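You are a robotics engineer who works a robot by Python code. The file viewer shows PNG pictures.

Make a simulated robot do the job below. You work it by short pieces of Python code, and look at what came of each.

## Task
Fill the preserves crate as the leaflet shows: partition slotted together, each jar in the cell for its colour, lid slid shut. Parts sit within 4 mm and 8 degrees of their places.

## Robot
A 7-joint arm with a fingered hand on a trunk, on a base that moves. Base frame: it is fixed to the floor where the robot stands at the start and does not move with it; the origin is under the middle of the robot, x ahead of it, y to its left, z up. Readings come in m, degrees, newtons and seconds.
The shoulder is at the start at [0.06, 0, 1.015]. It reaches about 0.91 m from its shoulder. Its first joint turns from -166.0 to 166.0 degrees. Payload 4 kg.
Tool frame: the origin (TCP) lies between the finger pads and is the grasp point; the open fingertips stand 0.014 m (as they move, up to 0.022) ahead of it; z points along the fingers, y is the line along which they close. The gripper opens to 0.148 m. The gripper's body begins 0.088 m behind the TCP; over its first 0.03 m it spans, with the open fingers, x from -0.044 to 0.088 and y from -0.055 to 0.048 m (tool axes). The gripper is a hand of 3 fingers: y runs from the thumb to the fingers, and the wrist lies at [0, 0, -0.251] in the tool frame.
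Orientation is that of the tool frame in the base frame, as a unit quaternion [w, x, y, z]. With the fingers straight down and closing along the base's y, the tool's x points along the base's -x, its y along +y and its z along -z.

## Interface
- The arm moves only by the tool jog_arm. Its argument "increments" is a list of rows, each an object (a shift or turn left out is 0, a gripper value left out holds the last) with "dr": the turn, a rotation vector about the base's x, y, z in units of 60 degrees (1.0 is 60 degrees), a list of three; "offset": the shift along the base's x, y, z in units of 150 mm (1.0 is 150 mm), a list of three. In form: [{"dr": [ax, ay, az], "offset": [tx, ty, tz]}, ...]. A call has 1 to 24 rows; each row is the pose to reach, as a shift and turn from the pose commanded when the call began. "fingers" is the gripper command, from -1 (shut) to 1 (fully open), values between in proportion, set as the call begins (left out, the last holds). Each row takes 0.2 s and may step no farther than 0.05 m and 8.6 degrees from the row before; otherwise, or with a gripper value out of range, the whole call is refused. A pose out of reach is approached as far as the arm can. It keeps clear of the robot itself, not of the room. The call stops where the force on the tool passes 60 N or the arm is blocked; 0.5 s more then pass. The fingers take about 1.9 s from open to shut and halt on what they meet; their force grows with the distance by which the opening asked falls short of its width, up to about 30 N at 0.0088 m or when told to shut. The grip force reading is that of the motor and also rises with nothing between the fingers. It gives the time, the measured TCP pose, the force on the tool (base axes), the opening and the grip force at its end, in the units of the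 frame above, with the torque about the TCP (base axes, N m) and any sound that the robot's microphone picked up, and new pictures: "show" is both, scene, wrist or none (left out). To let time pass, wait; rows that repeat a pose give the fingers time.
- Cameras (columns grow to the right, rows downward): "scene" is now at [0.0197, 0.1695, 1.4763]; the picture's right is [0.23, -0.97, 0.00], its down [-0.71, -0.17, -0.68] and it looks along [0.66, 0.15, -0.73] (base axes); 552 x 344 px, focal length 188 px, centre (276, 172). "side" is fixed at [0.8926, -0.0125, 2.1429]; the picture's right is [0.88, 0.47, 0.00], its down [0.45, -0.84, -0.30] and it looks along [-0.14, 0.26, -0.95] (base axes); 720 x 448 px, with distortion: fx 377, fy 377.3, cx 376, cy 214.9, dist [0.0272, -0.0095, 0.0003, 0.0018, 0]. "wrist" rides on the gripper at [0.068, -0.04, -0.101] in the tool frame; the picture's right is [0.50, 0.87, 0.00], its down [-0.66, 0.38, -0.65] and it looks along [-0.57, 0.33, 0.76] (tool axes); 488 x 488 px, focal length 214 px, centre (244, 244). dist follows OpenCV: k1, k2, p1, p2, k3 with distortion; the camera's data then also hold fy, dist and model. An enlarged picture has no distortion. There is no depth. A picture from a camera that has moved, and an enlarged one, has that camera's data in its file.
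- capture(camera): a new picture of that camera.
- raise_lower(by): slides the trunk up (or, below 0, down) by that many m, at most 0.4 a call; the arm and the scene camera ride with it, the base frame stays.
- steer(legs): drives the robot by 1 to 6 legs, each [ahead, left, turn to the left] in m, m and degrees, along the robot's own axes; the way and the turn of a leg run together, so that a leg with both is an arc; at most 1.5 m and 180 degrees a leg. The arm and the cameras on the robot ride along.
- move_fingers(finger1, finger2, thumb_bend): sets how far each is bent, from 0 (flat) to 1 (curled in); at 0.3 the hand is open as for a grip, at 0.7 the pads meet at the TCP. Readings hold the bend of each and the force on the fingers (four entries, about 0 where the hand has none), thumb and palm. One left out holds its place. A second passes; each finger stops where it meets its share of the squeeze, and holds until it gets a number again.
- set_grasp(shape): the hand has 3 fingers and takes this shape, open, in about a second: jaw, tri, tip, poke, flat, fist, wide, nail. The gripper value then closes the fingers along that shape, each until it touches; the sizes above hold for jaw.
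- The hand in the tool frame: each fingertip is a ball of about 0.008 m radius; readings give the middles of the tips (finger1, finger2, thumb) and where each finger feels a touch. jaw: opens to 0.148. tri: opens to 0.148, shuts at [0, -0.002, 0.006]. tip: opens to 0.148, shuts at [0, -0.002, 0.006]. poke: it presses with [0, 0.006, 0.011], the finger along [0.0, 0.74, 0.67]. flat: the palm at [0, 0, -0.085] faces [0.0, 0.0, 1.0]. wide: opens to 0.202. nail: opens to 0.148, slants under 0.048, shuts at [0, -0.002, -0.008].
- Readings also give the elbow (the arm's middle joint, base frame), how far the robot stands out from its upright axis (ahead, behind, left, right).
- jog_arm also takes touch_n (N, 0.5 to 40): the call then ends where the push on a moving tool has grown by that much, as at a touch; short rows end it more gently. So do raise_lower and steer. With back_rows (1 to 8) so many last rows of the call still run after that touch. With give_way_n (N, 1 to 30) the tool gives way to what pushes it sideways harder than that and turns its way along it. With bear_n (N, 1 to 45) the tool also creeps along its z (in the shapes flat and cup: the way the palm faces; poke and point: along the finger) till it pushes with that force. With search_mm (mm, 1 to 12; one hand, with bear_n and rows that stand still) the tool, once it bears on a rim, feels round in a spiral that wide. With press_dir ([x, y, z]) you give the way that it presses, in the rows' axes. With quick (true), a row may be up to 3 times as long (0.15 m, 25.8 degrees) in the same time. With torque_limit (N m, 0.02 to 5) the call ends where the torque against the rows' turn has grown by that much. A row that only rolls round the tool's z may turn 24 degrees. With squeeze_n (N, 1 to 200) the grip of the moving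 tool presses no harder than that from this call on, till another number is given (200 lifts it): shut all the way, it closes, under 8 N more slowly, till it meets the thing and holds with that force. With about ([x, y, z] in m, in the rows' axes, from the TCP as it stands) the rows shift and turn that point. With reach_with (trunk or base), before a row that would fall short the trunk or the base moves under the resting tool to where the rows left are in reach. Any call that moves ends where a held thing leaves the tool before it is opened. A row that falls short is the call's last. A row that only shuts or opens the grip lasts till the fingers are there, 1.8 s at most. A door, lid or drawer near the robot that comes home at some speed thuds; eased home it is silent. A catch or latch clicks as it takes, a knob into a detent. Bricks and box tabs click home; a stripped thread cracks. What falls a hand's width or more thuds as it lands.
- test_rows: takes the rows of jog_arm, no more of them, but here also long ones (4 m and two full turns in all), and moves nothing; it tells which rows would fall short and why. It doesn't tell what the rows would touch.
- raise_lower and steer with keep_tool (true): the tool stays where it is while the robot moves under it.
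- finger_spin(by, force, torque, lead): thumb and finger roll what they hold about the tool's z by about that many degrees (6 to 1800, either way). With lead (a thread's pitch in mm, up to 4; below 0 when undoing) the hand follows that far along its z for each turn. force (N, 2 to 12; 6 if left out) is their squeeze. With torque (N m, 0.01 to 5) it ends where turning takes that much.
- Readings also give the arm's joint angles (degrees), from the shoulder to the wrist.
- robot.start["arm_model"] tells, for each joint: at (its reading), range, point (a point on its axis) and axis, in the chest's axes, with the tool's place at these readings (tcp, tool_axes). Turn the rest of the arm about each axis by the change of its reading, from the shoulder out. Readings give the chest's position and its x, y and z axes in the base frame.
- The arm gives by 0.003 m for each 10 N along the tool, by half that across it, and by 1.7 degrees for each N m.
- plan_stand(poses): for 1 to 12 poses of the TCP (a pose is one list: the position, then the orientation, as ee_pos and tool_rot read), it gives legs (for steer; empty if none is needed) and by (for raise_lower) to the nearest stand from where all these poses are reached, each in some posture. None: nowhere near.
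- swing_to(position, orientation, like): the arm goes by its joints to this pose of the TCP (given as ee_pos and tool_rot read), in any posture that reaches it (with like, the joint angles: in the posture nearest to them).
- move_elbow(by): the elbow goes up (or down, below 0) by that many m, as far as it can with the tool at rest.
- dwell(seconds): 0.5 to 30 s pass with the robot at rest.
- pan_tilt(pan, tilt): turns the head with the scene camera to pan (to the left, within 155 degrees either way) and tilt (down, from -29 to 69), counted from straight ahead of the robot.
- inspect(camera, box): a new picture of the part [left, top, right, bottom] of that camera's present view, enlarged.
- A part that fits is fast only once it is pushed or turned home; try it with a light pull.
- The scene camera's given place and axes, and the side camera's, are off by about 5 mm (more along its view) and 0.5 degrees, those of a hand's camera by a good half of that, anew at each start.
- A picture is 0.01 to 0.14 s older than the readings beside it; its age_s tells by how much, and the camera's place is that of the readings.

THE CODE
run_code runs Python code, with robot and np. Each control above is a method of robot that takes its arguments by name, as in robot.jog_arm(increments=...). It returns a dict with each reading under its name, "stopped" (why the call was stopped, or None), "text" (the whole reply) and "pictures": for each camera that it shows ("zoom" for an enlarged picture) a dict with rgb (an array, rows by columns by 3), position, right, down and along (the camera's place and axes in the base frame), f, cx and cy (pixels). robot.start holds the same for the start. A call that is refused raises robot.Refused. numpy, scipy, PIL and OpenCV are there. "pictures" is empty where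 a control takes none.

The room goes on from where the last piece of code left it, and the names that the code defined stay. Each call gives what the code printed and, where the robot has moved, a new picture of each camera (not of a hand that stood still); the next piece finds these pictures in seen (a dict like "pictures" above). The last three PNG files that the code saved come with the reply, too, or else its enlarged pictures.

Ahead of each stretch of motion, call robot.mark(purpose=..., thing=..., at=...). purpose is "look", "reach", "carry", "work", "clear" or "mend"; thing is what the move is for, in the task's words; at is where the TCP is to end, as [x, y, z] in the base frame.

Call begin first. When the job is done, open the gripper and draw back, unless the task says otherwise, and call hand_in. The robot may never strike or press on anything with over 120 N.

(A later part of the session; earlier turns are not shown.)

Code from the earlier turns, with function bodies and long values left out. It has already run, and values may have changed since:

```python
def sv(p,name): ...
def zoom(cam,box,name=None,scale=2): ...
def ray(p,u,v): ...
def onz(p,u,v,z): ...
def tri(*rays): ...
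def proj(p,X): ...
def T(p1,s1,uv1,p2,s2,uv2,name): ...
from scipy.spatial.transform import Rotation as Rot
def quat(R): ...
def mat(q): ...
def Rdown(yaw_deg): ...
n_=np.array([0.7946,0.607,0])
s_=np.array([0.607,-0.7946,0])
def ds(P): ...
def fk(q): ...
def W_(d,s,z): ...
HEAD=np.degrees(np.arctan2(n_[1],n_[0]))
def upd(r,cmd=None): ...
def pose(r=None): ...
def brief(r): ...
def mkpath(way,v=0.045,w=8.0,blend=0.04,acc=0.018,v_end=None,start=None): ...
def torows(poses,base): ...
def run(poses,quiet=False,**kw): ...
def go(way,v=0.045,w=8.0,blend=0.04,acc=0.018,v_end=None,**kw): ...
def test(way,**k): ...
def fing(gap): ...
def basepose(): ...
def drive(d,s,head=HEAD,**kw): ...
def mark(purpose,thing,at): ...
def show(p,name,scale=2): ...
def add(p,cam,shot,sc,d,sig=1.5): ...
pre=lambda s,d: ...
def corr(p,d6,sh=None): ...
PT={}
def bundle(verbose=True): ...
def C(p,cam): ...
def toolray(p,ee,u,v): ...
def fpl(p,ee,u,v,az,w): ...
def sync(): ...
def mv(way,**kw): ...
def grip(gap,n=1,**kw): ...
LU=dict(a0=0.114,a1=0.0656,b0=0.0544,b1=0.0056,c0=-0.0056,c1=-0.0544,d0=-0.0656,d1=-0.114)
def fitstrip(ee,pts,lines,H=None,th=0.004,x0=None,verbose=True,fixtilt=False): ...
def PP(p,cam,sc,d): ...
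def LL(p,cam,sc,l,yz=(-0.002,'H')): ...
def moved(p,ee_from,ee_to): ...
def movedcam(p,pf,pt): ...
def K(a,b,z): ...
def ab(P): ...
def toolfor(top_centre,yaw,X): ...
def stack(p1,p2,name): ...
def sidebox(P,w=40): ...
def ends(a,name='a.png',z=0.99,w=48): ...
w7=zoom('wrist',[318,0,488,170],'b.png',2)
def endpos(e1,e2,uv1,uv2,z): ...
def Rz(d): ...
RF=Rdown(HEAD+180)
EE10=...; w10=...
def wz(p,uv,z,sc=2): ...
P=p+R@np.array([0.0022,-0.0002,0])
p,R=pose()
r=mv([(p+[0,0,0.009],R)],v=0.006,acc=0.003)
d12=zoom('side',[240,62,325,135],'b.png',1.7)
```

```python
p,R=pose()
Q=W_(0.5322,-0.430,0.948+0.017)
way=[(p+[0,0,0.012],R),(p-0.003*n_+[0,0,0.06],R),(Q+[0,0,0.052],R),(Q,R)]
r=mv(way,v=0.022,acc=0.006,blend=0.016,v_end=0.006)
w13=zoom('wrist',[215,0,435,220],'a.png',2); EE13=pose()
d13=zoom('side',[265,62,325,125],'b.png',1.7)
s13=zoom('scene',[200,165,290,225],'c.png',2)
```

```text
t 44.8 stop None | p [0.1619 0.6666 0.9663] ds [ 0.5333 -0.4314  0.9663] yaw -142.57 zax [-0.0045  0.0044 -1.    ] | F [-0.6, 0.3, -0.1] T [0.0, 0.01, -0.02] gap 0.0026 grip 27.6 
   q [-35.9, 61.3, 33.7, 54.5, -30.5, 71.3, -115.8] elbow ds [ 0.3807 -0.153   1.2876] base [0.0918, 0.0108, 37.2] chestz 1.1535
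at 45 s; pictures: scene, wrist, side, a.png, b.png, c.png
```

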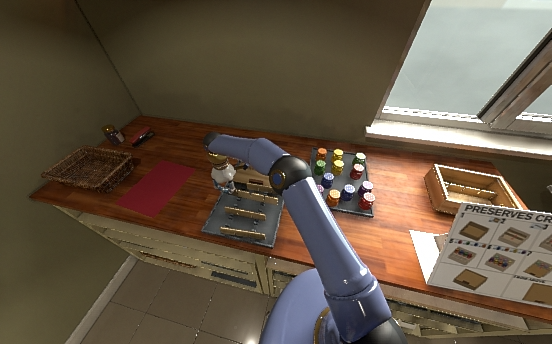

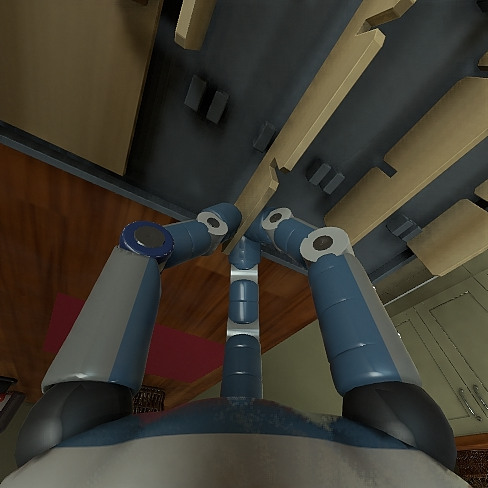

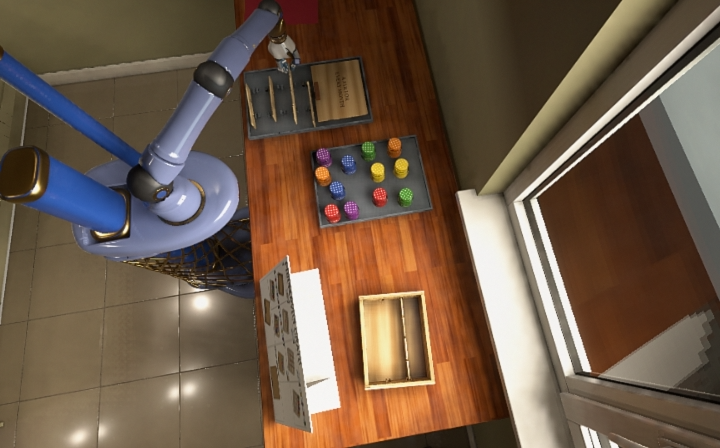

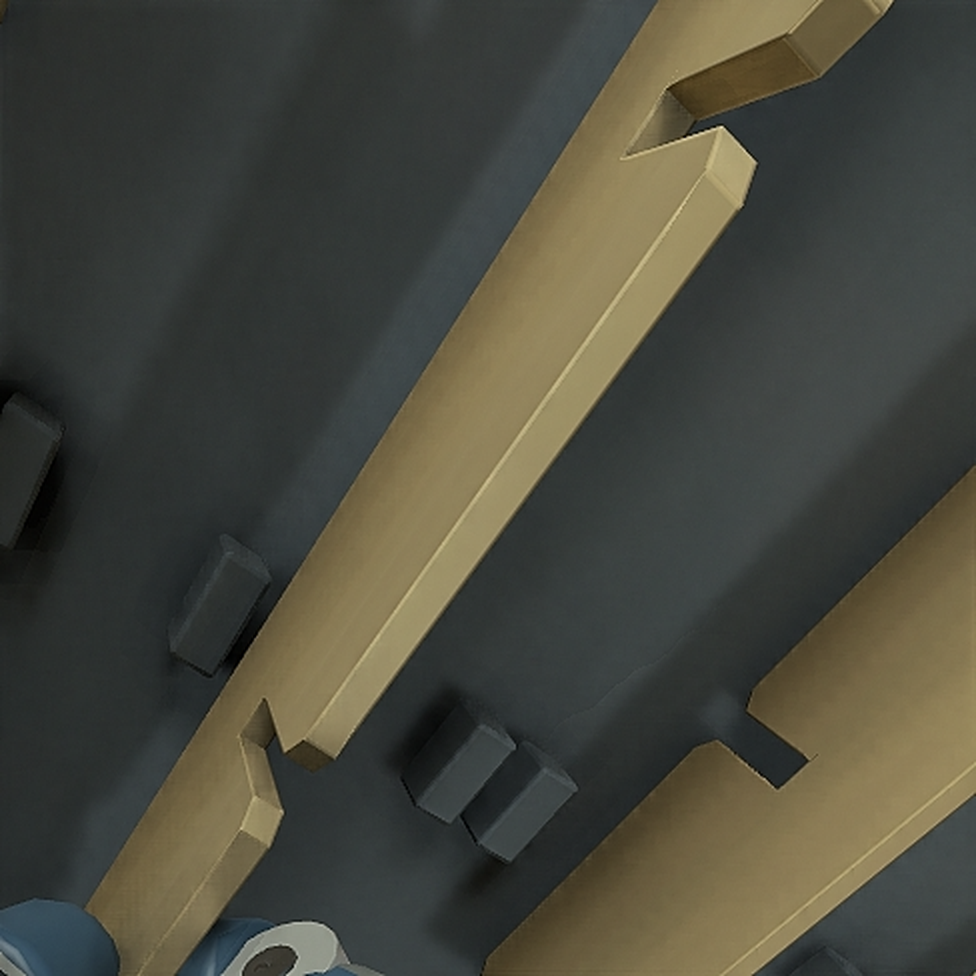

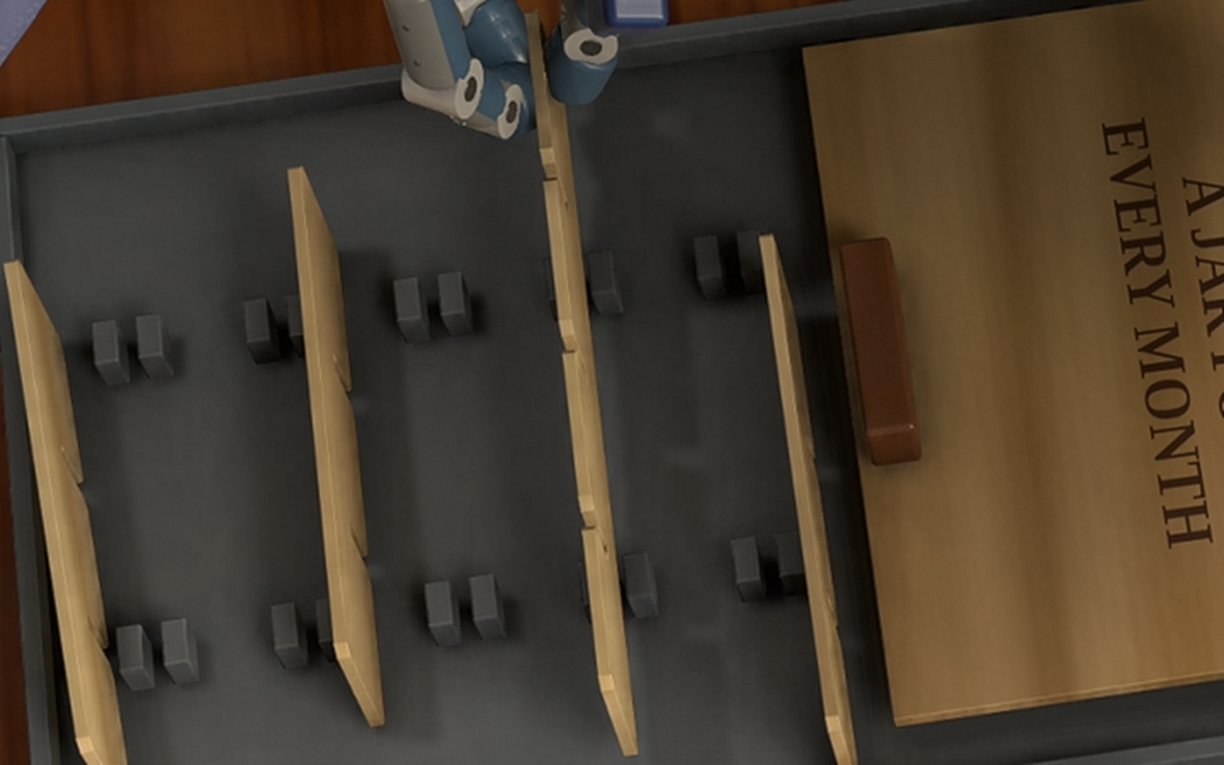

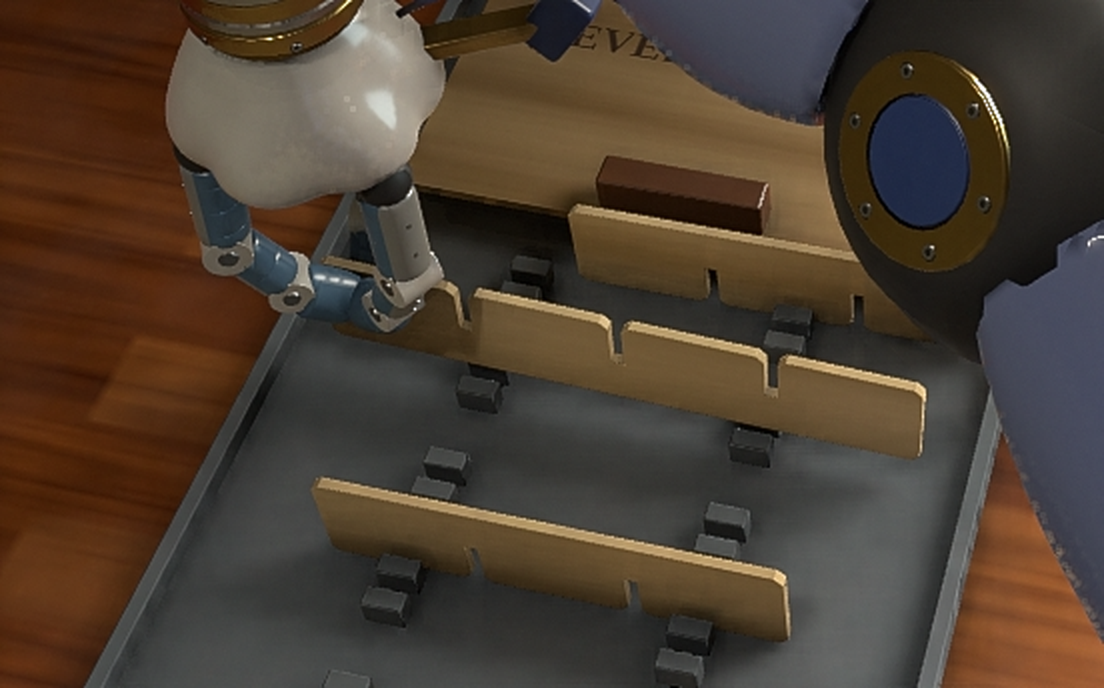

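```python
def sz(p,uv,z,sc=1.7): return onz(C(p,'side'),uv[0]/sc,uv[1]/sc,z)
for k,a,b in [('b0',(551,182),(482,291)),('b1',(566,321),(604,317)),('c0',(570,354),(631,323)),('c1',(586,496),(761,350)),('d0',(590,531),(789,357)),('d1',(606,677),(919,385))]:
    X,e=tri(ray(C(d13,'side'),a[0]/1.7,a[1]/1.7),ray(C(s13,'scene'),b[0]/2,b[1]/2)); print(k,ds(X),np.round(e,4),ds(sz(d13,a,0.971)))
for k,uv in dict(a1=(256,839),b0=(325,750),b1=(723,187)).items(): print('w',k,ds(wz(w13,uv,0.9712)))
print('bottom back face',ds(sz(d13,(637,752),0.930)),ds(sz(d13,(596,400),0.929)),ds(sz(d13,(574,150),0.929)))
print('bottom wrist',[ds(wz(w13,uv,0.9292)) for uv in [(656,0),(270,615),(90,900)]])
print('bottom scene',[ds(onz(C(s13,'scene'),u/2,v/2,0.929)) for u,v in [(480,362),(915,457)]])
for a,b in [((696,240),(734,235)),((726,501),(764,495))]: print('gap',ds(sz(d12,a,0.923)),ds(sz(d12,b,0.923)))
X,e=tri(ray(C(d12,'side'),726/1.7,501/1.7),ray(C(s13,'scene'),752/2,437/2)); print(ds(X),e)
X,e=tri(ray(C(d12,'side'),696/1.7,240/1.7),ray(C(s13,'scene'),480/2,385/2)); print(ds(X),e)
print('block wrist',[ds(wz(w13,uv,0.923)) for uv in [(234,545),(268,575),(208,675),(171,650)]])
```

```text
b0 [ 0.5365 -0.384   0.9725] [0.0001 0.0001] [ 0.5363 -0.3853  0.971 ]
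b1 [ 0.5359 -0.3362  0.9707] [0.0003 0.0003] [ 0.5359 -0.3356  0.971 ]
c0 [ 0.5359 -0.3256  0.9697] [0.0007 0.0007] [ 0.5359 -0.3239  0.971 ]
c1 [ 0.5355 -0.2762  0.969 ] [0.0003 0.0003] [ 0.5357 -0.2745  0.971 ]
d0 [ 0.5354 -0.2654  0.9677] [0.0006 0.0006] [ 0.5356 -0.2624  0.971 ]
d1 [ 0.5349 -0.2168  0.9661] [0.0006 0.0006] [ 0.5353 -0.213   0.971 ]
w a1 [ 0.5364 -0.3968  0.9712]
w b0 [ 0.536  -0.3851  0.9712]
w b1 [ 0.5367 -0.3373  0.9712]
bottom back face [ 0.5361 -0.2127  0.93  ] [ 0.5362 -0.3375  0.929 ] [ 0.5387 -0.4295  0.929 ]
bottom wrist [array([ 0.5379, -0.3212,  0.9292]), array([ 0.5379, -0.3845,  0.9292]), array([ 0.538 , -0.4349,  0.9292])]
bottom scene [array([ 0.5337, -0.3906,  0.929 ]), array([ 0.5287, -0.2173,  0.929 ])]
gap [ 0.528  -0.3878  0.923 ] [ 0.5418 -0.3876  0.923 ]
gap [ 0.5277 -0.278   0.923 ] [ 0.5412 -0.2782  0.923 ]
[ 0.5279 -0.2799  0.9215] [0.0008314782680956226, 0.0008314782680957647]
[ 0.5279 -0.3894  0.9216] [0.0004059451379971425, 0.00040594513799684583]
block wrist [array([ 0.5456, -0.3808,  0.923 ]), array([ 0.5395, -0.3815,  0.923 ]), array([ 0.5394, -0.3967,  0.923 ]), array([ 0.5459, -0.3964,  0.923 ])]
at 45 s; pictures: none, as the robot has not moved
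```

```python
p,R=pose()
Q=p-0.0011*n_; Q[2]=0.9478
r=mv([(p-0.0011*n_+[0,0,-0.001],R),(Q,R)],v=0.005,acc=0.002,v_end=0.002,blend=0.001,touch_n=5)
d14=zoom('side',[265,62,325,125],'b.png',1.7)
s14=zoom('scene',[200,165,290,225],'c.png',2)
```

```text
t 46.4 stop stopped in row 6: the force on the tool changed by as much as was asked; the commanded pose now lies on the row's line, as far along as the tool got | p [0.1619 0.6653 0.9561] ds [ 0.5325 -0.4304  0.9561] yaw -142.57 zax [-0.0027  0.0036 -1.    ] | F [-0.8, -0.9, 1.0] T [-0.03, -0.04, 0.01] gap 0.0034 grip 28.1 
   q [-35.9, 61.7, 33.4, 55.4, -30.8, 70.0, -115.4] elbow ds [ 0.3826 -0.1493  1.2851] base [0.0918, 0.0108, 37.2] chestz 1.1534
at 46 s; pictures: scene, wrist, side, b.png, c.png
```

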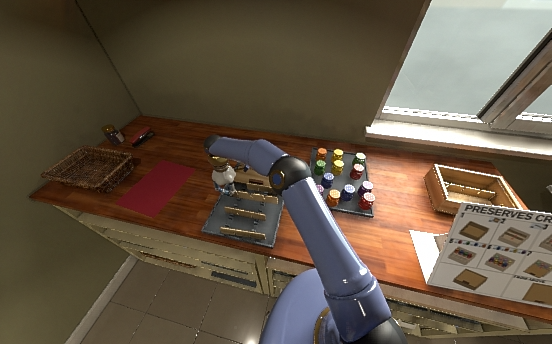

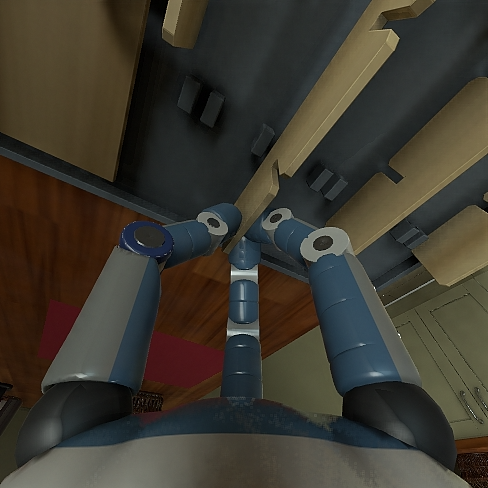

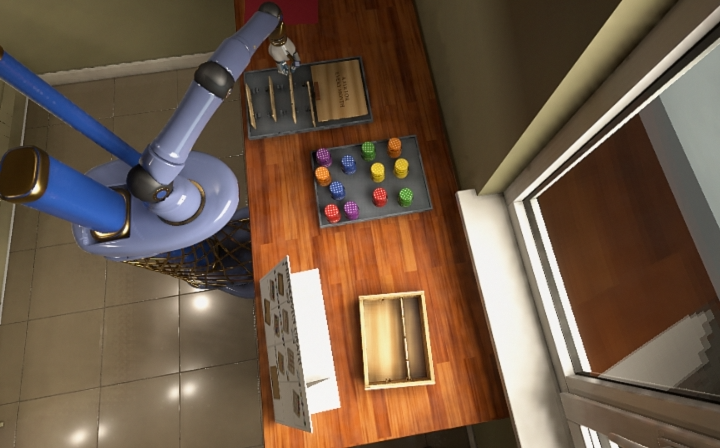

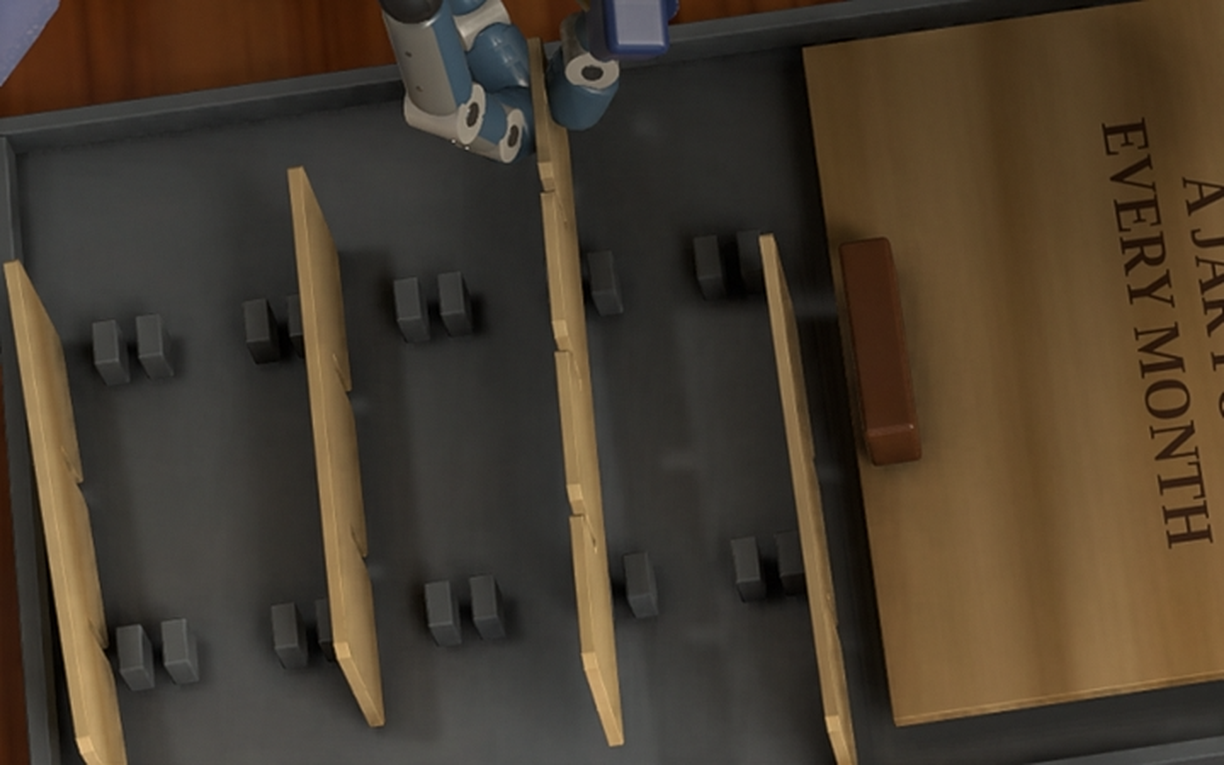

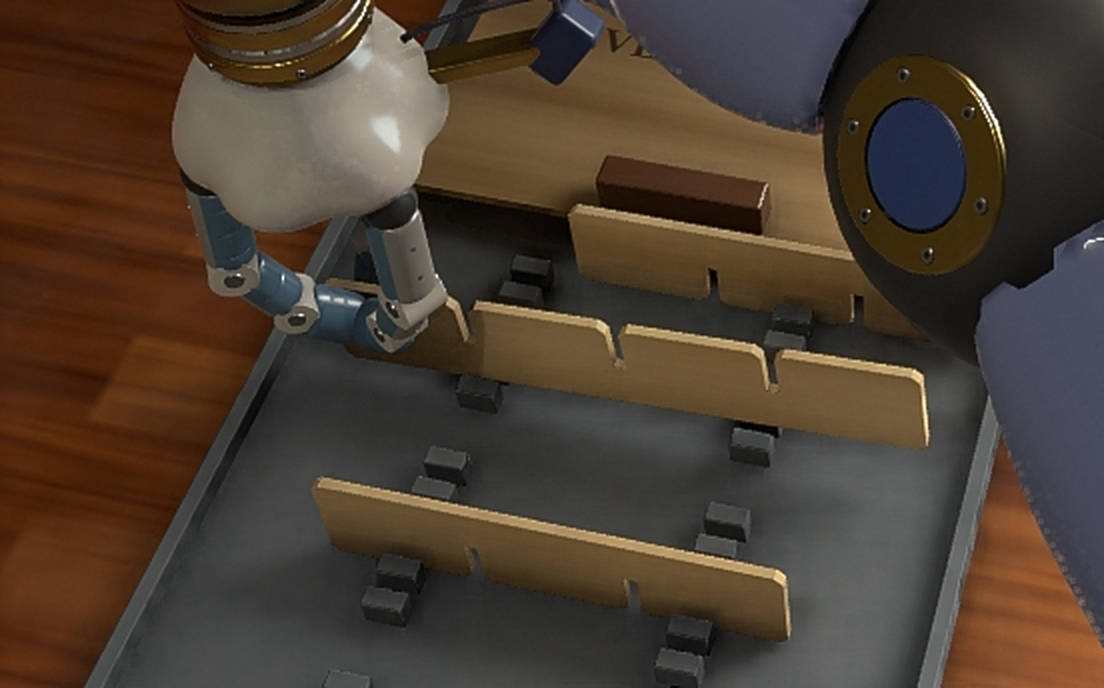

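```python
EE14=pose()
w14=zoom('wrist',[215,0,435,220],'a.png',2)
w14b=zoom('wrist',[240,110,310,180],'b.png',2)
d14b=zoom('side',[280,70,310,122],'c.png',1.7)
for k,a,b in [('b0',(549,194),(481,303)),('b1',(559,321),(599,320)),('c0',(562,354),(628,326)),('c1',(574,486),(754,344)),('d0',(577,518),(783,351)),('d1',(589,655),(915,370)),('bot',(617,743),(927,446))]:
    X,e=tri(ray(C(d14,'side'),a[0]/1.7,a[1]/1.7),ray(C(s14,'scene'),b[0]/2,b[1]/2)); print(k,ds(X),np.round(e,4))
```

```text
b0 [ 0.5347 -0.3845  0.967 ] [0.0001 0.0001]
b1 [ 0.534  -0.3371  0.9706] [0.0008 0.0008]
c0 [ 0.5337 -0.3258  0.9704] [0.0009 0.0009]
c1 [ 0.5334 -0.2773  0.9742] [0.001 0.001]
d0 [ 0.533  -0.2665  0.9738] [0.0009 0.0009]
d1 [ 0.5325 -0.2174  0.978 ] [0.0009 0.0009]
bot [ 0.531  -0.2134  0.9346] [0.0004 0.0004]
at 46 s; pictures: a.png, b.png, c.png
```

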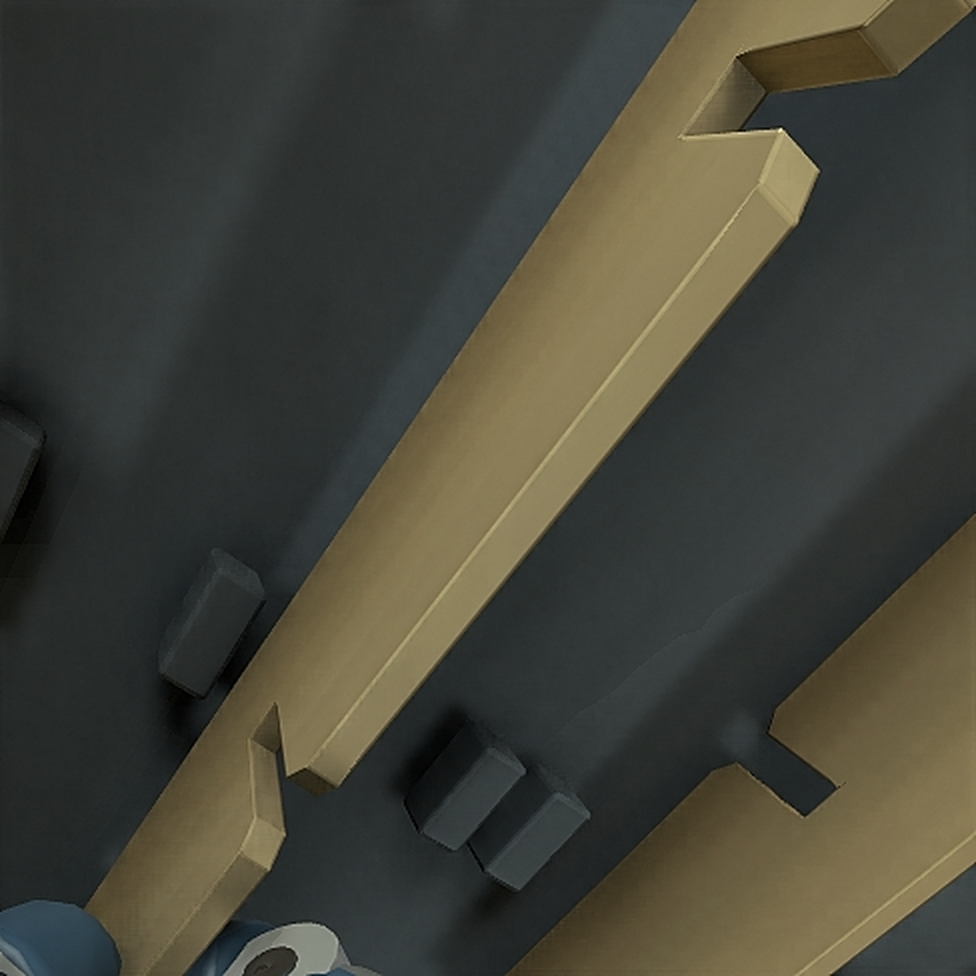

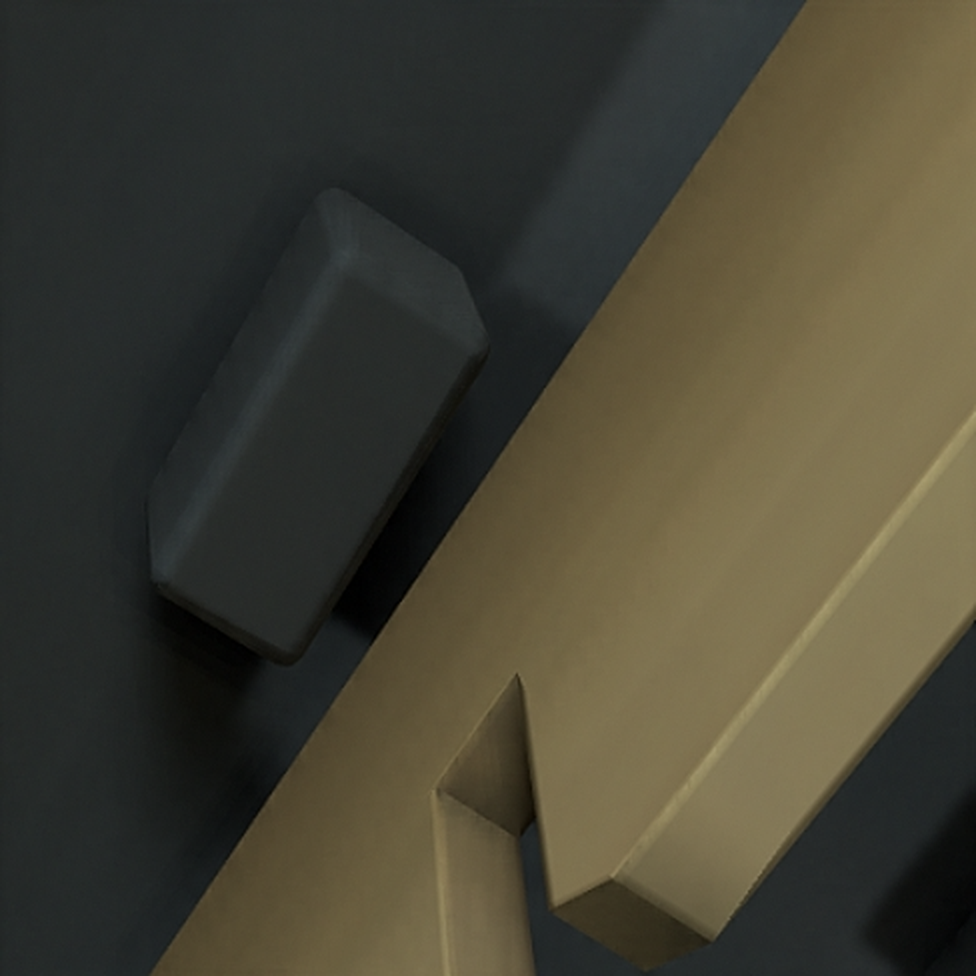

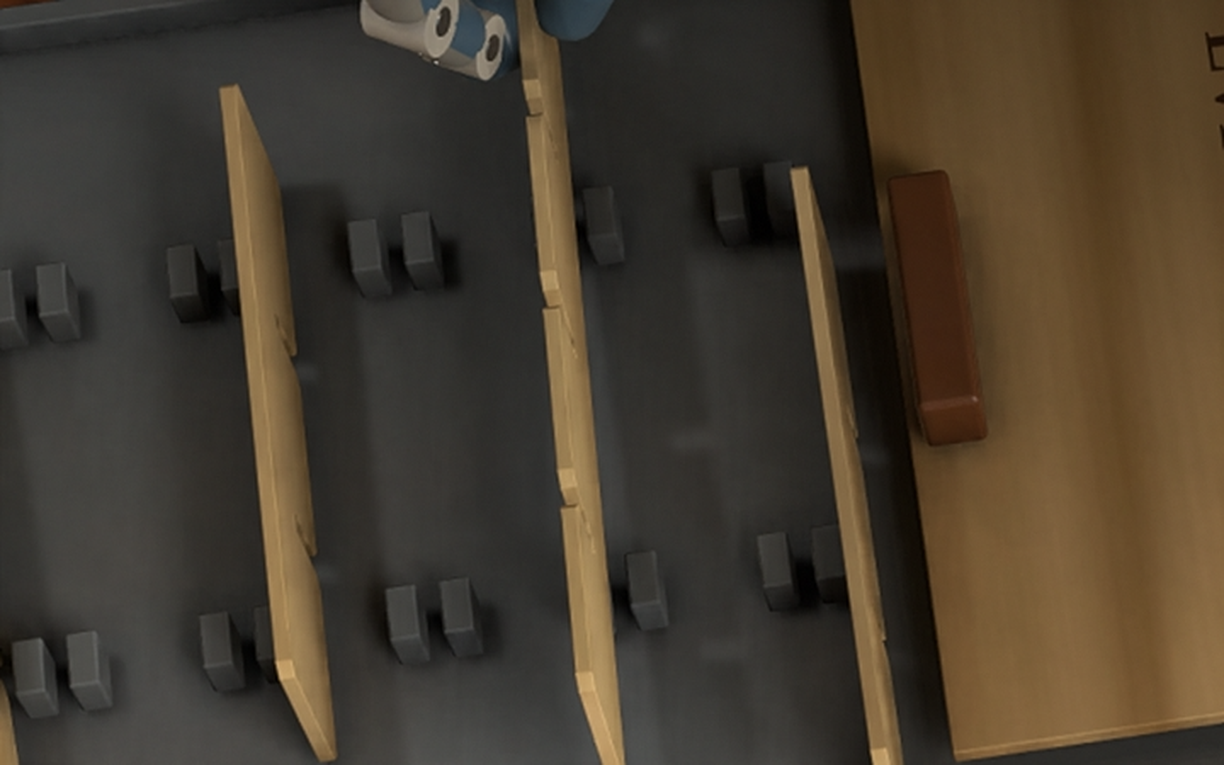

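```python
print('block inner edge',[ds(wz(w14b,uv,0.9225)) for uv in [(488,345),(292,662)]])
print('strip bottom back edge',[ds(wz(w14b,uv,z)) for uv,z in [((560,370),0.9235),((330,700),0.9225)]])
LUf={k:-v for k,v in LU.items()}
def PPf(p,cam,sc,d): return [(p,cam,u/sc,v/sc,[LUf[k],0,0]) for k,(u,v) in d.items()]
pts=PPf(w14,'wrist',2,dict(a1=(256,862),b0=(324,776),b1=(778,205)))+PPf(d14,'side',1.7,dict(b0=(549,194),b1=(559,321),c0=(562,354),c1=(574,486),d0=(577,518),d1=(589,655)))+PPf(s14,'scene',2,dict(b0=(481,303),b1=(599,320),c0=(628,326),c1=(754,344),d0=(783,351),d1=(915,370)))
x=fitstrip(EE14,pts,LL(w14,'wrist',2,[(695,0),(420,410),(90,900)]),H=0.042,x0=[0.1,-0.002,-0.01,0,0,0,.042])
Rs=EE14[1]@Rot.from_rotvec(x[3:6]).as_matrix(); ts=EE14[0]+EE14[1]@x[:3]
for u in (-0.117,-0.058,0.052,0.117): print(u,'top',ds(ts+Rs@[u,0,0]),'bottom',ds(ts+Rs@[u,0,0.042]))
```

```text
block inner edge [array([ 0.5379, -0.3827,  0.9225]), array([ 0.5378, -0.3977,  0.9225])]
strip bottom back edge [array([ 0.5349, -0.3818,  0.9235]), array([ 0.5354, -0.3983,  0.9225])]
strip t [ 98.3284  -0.743  -14.2378] rot deg [-0.7133  3.6533  0.6339] H 0.042 rms px 1.3361837179334246
-0.117 top [ 0.5345 -0.4488  0.963 ] bottom [ 0.5339 -0.4463  0.921 ]
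-0.058 top [ 0.5339 -0.3899  0.9665] bottom [ 0.5334 -0.3874  0.9245]
0.052 top [ 0.5328 -0.2801  0.973 ] bottom [ 0.5323 -0.2776  0.9311]
0.117 top [ 0.5322 -0.2152  0.9768] bottom [ 0.5317 -0.2127  0.9349]
at 46 s; pictures: none, as the robot has not moved
```

```python
X14=x.copy()
g=toolfor(W_(0.53475,-0.332,0.9255+0.042),HEAD+180-0.15,X14)
mark('mend','second long partition strip',g[0]-[0,0,0.014])
r=mv([g],v=0.004,w=1.5,acc=0.002)
EE15=pose()
w15b=zoom('wrist',[240,110,310,180],'b.png',2)
d15b=zoom('side',[280,70,310,122],'c.png',1.7)
```

```text
t 47.5 stop None | p [0.1633 0.6652 0.9574] ds [ 0.5335 -0.4294  0.9574] yaw -142.23 zax [-0.0273  0.0579 -0.998 ] | F [-0.1, 0.2, -0.2] T [0.02, 0.03, -0.02] gap 0.0034 grip 27.8 
   q [-33.6, 59.3, 34.3, 60.9, -30.6, 64.5, -115.2] elbow ds [ 0.3875 -0.1393  1.3017] base [0.0918, 0.0108, 37.2] chestz 1.1534
at 47 s; pictures: scene, wrist, side, b.png, c.png
```

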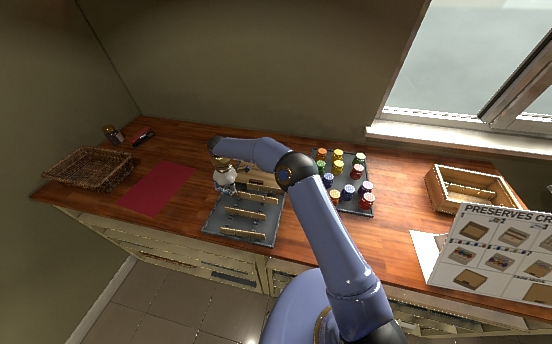

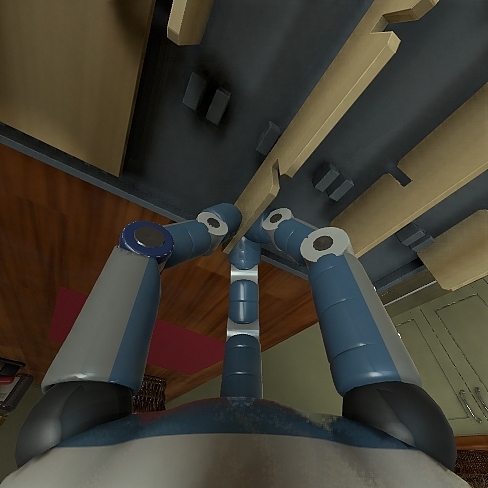

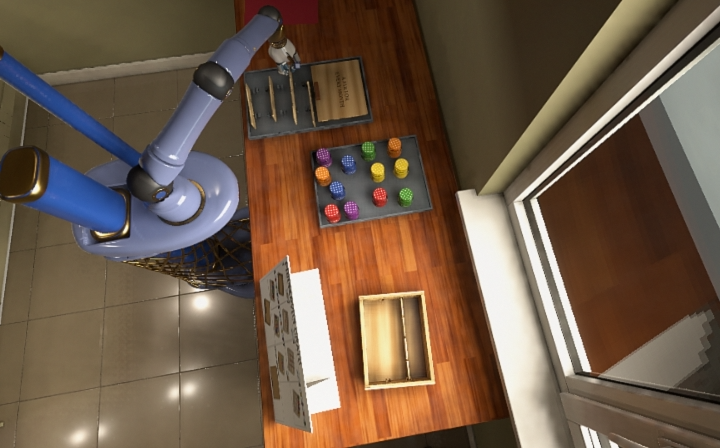

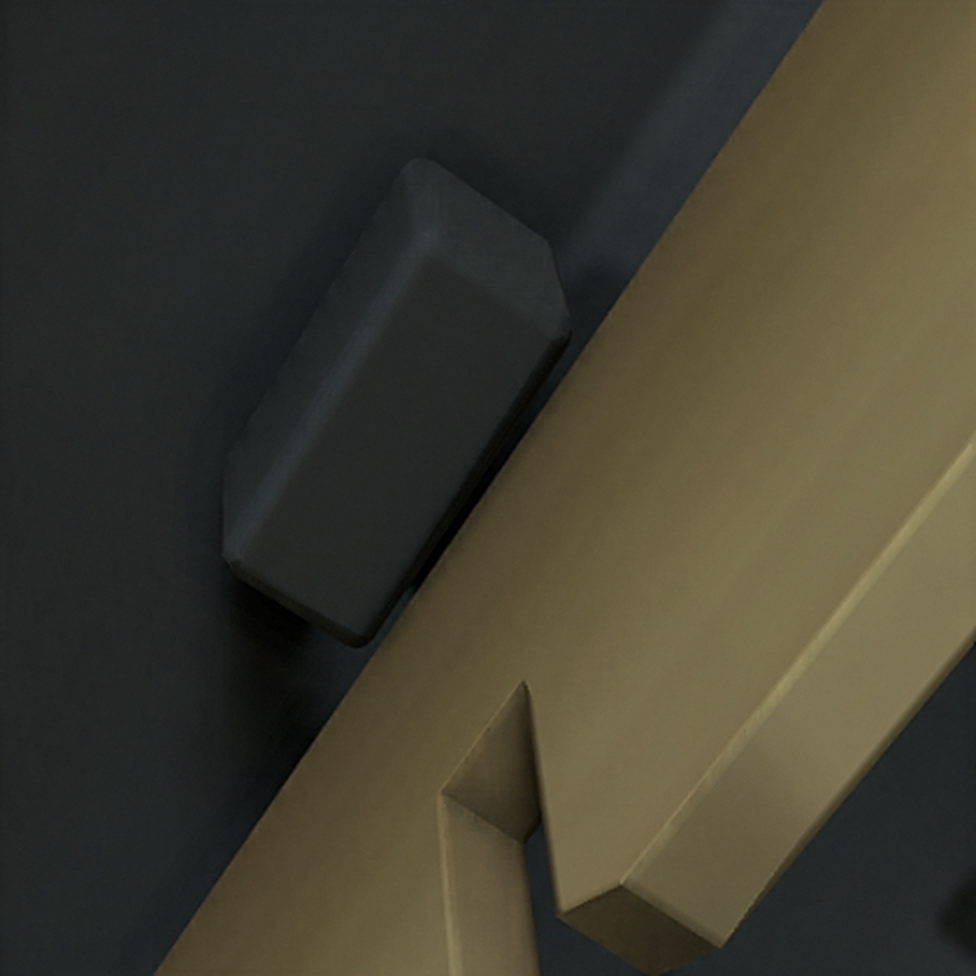

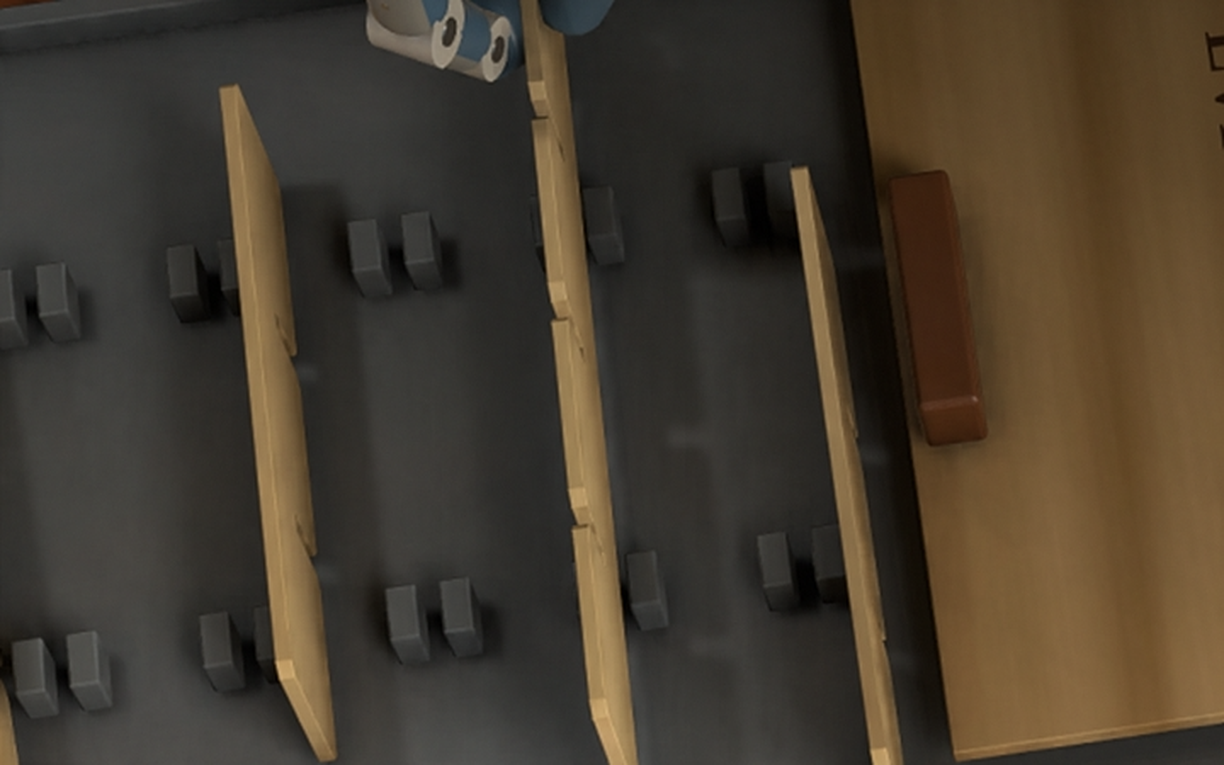

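```python
from scipy.ndimage import map_coordinates
def sample(p,cam,Ps):
    q=C(p,cam); uv=np.array([proj(q,P) for P in Ps]); im=np.asarray(p['rgb'],float)
    return np.array([map_coordinates(im[:,:,k],[uv[:,1]-.5,uv[:,0]-.5],order=1) for k in range(3)]).T
dd=np.arange(0.526,0.548,0.0005)
for nm,p,z1,z2 in [('d14',d14b,0.9235,0.931),('d15',d15b,0.9255,0.9255)]:
  for s0,zz in ((-0.390,z1),(-0.280,z2)):
    prof=np.mean([sample(p,'side',[W_(d,s0+e,zz) for d in dd]) for e in np.linspace(-.004,.004,9)],axis=0)
    w=prof[:,0]-prof[:,2]; i=np.where(w>w.max()*0.45)[0].max(); de=np.interp(w.max()*0.45,[w[i+1],w[i]],[dd[i+1],dd[i]])
    print(nm,s0,'strip back bottom edge',round(de,4))
dd=np.arange(0.520,0.550,0.0005)
for s0 in (-0.390,-0.280):
    prof=np.mean([sample(d12,'side',[W_(d,s0+e,0.9225) for d in dd]) for e in np.linspace(-.004,.004,9)],axis=0)
    print(s0,[(round(d*1000,1),int(v)) for d,v in zip(dd,prof[:,1])])
print('block inner edge',[ds(wz(w15b,uv,0.9225)) for uv in [(571,333),(362,645)]])
print('strip bottom back edge',[ds(wz(w15b,uv,0.9255)) for uv in [(600,325),(370,660)]])
```

```text
d14 -0.39 strip back bottom edge 0.5354
d14 -0.28 strip back bottom edge 0.5343
d15 -0.39 strip back bottom edge 0.5377
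d15 -0.28 strip back bottom edge 0.536
-0.39 [(np.float64(520.0), 25), (np.float64(520.5), 22), (np.float64(521.0), 18), (np.float64(521.5), 16), (np.float64(522.0), 14), (np.float64(522.5), 13), (np.float64(523.0), 12), (np.float64(523.5), 10), (np.float64(524.0), 15), (np.float64(524.5), 29), (np.float64(525.0), 43), (np.float64(525.5), 48), (np.float64(526.0), 48), (np.float64(526.5), 47), (np.float64(527.0), 48), (np.float64(527.5), 48), (np.float64(528.0), 48), (np.float64(528.5), 48), (np.float64(529.0), 48), (np.float64(529.5), 48), (np.float64(530.0), 48), (np.float64(530.5), 48), (np.float64(531.0), 49), (np.float64(531.5), 50), (np.float64(532.0), 48), (np.float64(532.5), 42), (np.float64(533.0), 32), (np.float64(533.5), 19), (np.float64(534.0), 10), (np.float64(534.5), 9), (np.float64(535.0), 9), (np.float64(535.5), 8), (np.float64(536.0), 7), (np.float64(536.5), 6), (np.float64(537.0), 4), (np.float64(537.5), 7), (np.float64(538.0), 22), (np.float64(538.5), 39), (np.float64(539.0), 46), (np.float64(539.5), 45), (np.float64(540.0), 45), (np.float64(540.5), 46), (np.float64(541.0), 46), (np.float64(541.5), 46), (np.float64(542.0), 46), (np.float64(542.5), 46), (np.float64(543.0), 47), (np.float64(543.5), 47), (np.float64(544.0), 48), (np.float64(544.5), 50), (np.float64(545.0), 53), (np.float64(545.5), 46), (np.float64(546.0), 37), (np.float64(546.5), 36), (np.float64(547.0), 38), (np.float64(547.5), 39), (np.float64(548.0), 39), (np.float64(548.5), 39), (np.float64(549.0), 39), (np.float64(549.5), 39), (np.float64(550.0), 39)]
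-0.28 [(np.float64(520.0), 48), (np.float64(520.5), 46), (np.float64(521.0), 43), (np.float64(521.5), 41), (np.float64(522.0), 40), (np.float64(522.5), 38), (np.float64(523.0), 37), (np.float64(523.5), 35), (np.float64(524.0), 40), (np.float64(524.5), 56), (np.float64(525.0), 72), (np.float64(525.5), 73), (np.float64(526.0), 70), (np.float64(526.5), 69), (np.float64(527.0), 68), (np.float64(527.5), 67), (np.float64(528.0), 66), (np.float64(528.5), 66), (np.float64(529.0), 66), (np.float64(529.5), 66), (np.float64(530.0), 66), (np.float64(530.5), 67), (np.float64(531.0), 71), (np.float64(531.5), 67), (np.float64(532.0), 51), (np.float64(532.5), 42), (np.float64(533.0), 36), (np.float64(533.5), 28), (np.float64(534.0), 22), (np.float64(534.5), 21), (np.float64(535.0), 21), (np.float64(535.5), 21), (np.float64(536.0), 20), (np.float64(536.5), 20), (np.float64(537.0), 19), (np.float64(537.5), 23), (np.float64(538.0), 36), (np.float64(538.5), 50), (np.float64(539.0), 55), (np.float64(539.5), 55), (np.float64(540.0), 56), (np.float64(540.5), 57), (np.float64(541.0), 58), (np.float64(541.5), 58), (np.float64(542.0), 58), (np.float64(542.5), 58), (np.float64(543.0), 58), (np.float64(543.5), 58), (np.float64(544.0), 58), (np.float64(544.5), 64), (np.float64(545.0), 68), (np.float64(545.5), 60), (np.float64(546.0), 47), (np.float64(546.5), 44), (np.float64(547.0), 45), (np.float64(547.5), 46), (np.float64(548.0), 47), (np.float64(548.5), 47), (np.float64(549.0), 48), (np.float64(549.5), 49), (np.float64(550.0), 49)]
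block inner edge [array([ 0.5376, -0.3834,  0.9225]), array([ 0.5377, -0.3984,  0.9225])]
strip bottom back edge [array([ 0.5375, -0.382 ,  0.9255]), array([ 0.5377, -0.3978,  0.9255])]
at 47 s; pictures: none, as the robot has not moved
```

```python
p,R=pose()
piv=W_(0.535,-0.39,p[2]); p2=piv+Rz(0.6)@(p-piv)-0.0005*n_; R2=Rz(0.6)@R
mark('carry','second long partition strip',p2-[0,0,0.014])
r=mv([(p2+[0,0,-0.0005],R2),(p2+[0,0,-0.0145],R2)],v=0.003,w=1.5,acc=0.0015,blend=0.001,touch_n=4)
EE16=pose()
d16=zoom('side',[265,62,325,125],'b.png',1.7)
s16=zoom('scene',[200,165,290,225],'c.png',2)
```

```text
t 49.6 stop stopped in row 7: the force on the tool changed by as much as was asked; the commanded pose now lies on the row's line, as far along as the tool got | p [0.1621 0.6642 0.9445] ds [ 0.532  -0.4294  0.9445] yaw -141.61 zax [-0.0285  0.0559 -0.998 ] | F [0.1, 0.1, 1.7] T [-0.01, -0.04, -0.01] gap 0.0034 grip 27.9 
   q [-33.6, 60.1, 34.0, 61.6, -31.0, 63.1, -115.3] elbow ds [ 0.3839 -0.1413  1.297 ] base [0.0918, 0.0108, 37.2] chestz 1.1534
at 50 s; pictures: scene, wrist, side, b.png, c.png
```

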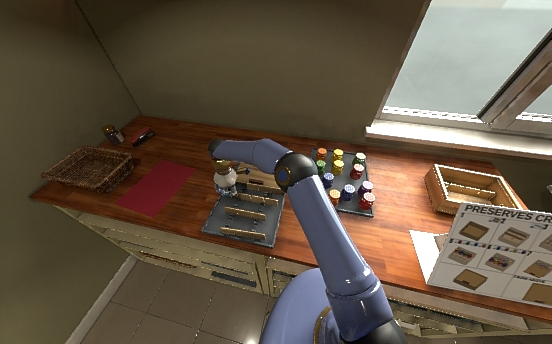

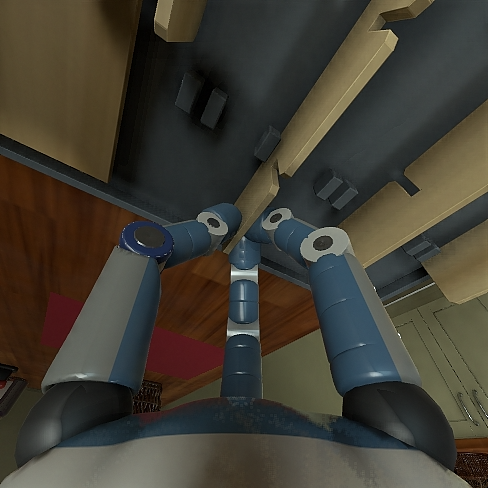

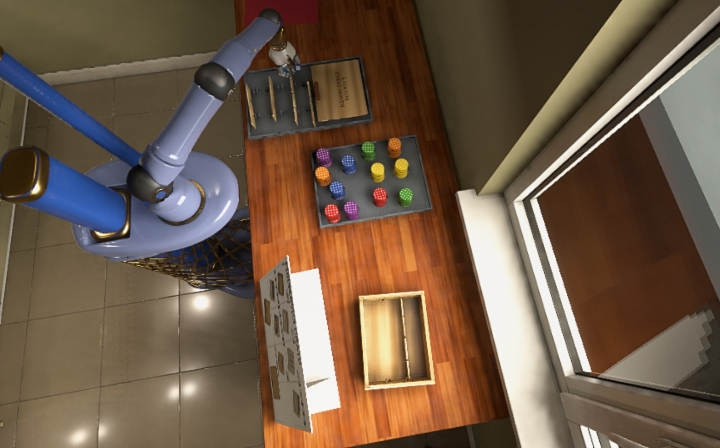

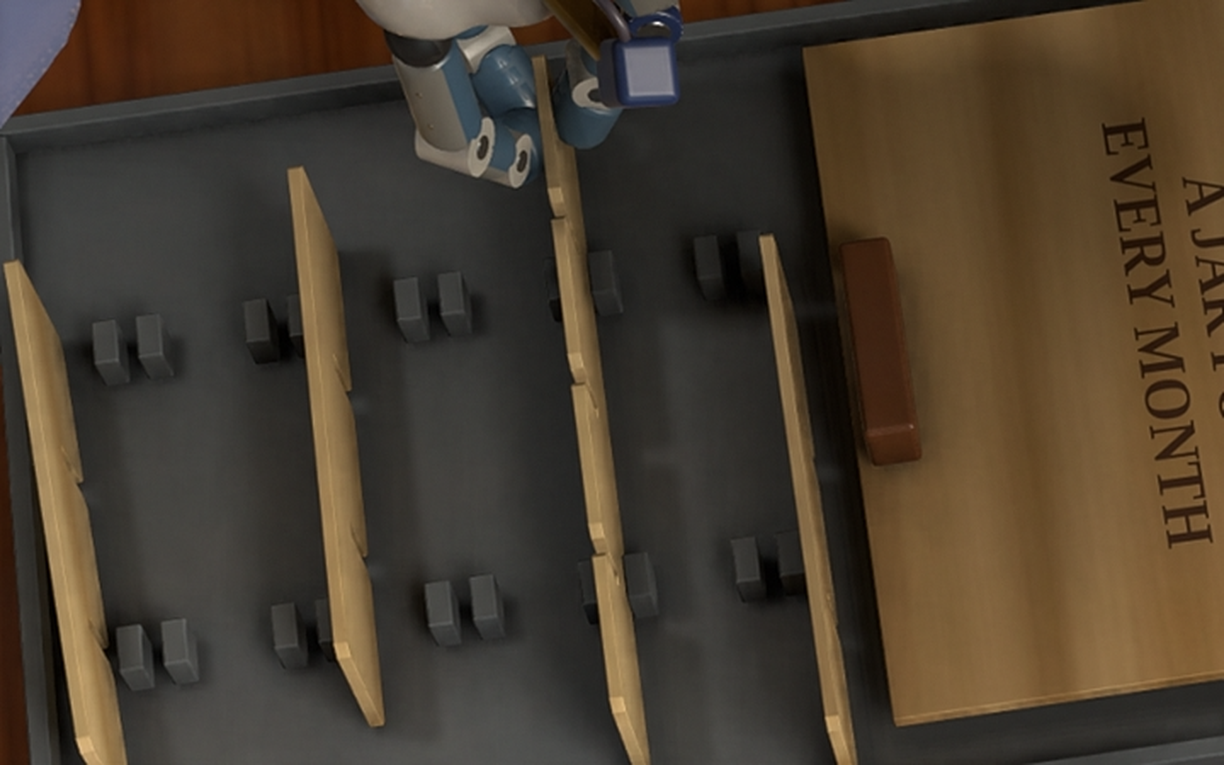

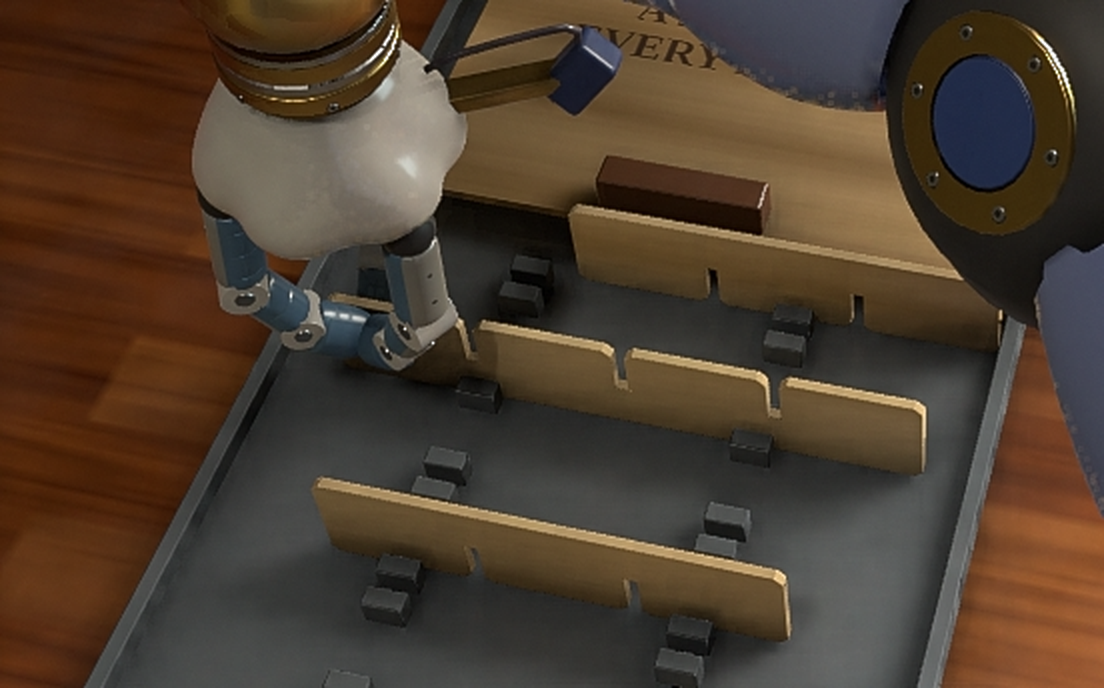

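```python
for k,a,b in [('b1',(574,354),(606,345)),('c0',(578,387),(635,351)),('d1',(616,698),(917,403))]:
    X,e=tri(ray(C(d16,'side'),a[0]/1.7,a[1]/1.7),ray(C(s16,'scene'),b[0]/2,b[1]/2)); print(k,ds(X),np.round(e,4))
P=W_(0.5326,-0.331,0.9475)
mark('reach','second long partition strip',P)
r=grip(0.026)
p,R=pose()
r=mv([(p-0.0015*n_+0.02*s_+[0,0,0.006],RF),(P,RF)],v=0.03,acc=0.012,blend=0.01,v_end=0.008)
EE17=pose(); w17=zoom('wrist',[160,150,320,310],'a.png',2)
```

```text
b1 [ 0.5349 -0.3368  0.9542] [0.0005 0.0005]
c0 [ 0.5349 -0.3254  0.9538] [0.0005 0.0005]
d1 [ 0.5353 -0.2175  0.9537] [0.0007 0.0007]
t 51.1 stop None | p [0.162  0.6643 0.9441] ds [ 0.532  -0.4295  0.9441] yaw -141.61 zax [-0.0285  0.0559 -0.998 ] | F [0.7, -0.2, 0.6] T [0.0, 0.01, 0.02] gap 0.0272 grip 0.0 
   q [-33.6, 60.1, 34.0, 61.7, -31.0, 63.0, -115.3] elbow ds [ 0.3839 -0.1413  1.297 ] base [0.0918, 0.0108, 37.2] chestz 1.1534
   tips [[0.0166, 0.0109, 0.0057], [-0.0179, 0.0109, 0.0052], [-0.001, -0.0221, 0.004]] ff [0.1, 0.1, 0.0, 0.1, 0.1, 0.0]
t 52.8 stop None | p [0.2214 0.5875 0.9484] ds [ 0.5325 -0.3324  0.9484] yaw -142.82 zax [-0.0009  0.0071 -1.    ] | F [0.8, -0.6, -0.3] T [0.01, 0.0, 0.02] gap 0.0255 grip 0.0 
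   q [-22.9, 50.0, 33.9, 82.1, -30.4, 56.9, -116.1] elbow ds [ 0.3888 -0.0785  1.3462] base [0.0918, 0.0108, 37.2] chestz 1.1534
at 53 s; pictures: scene, wrist, side, a.png
```

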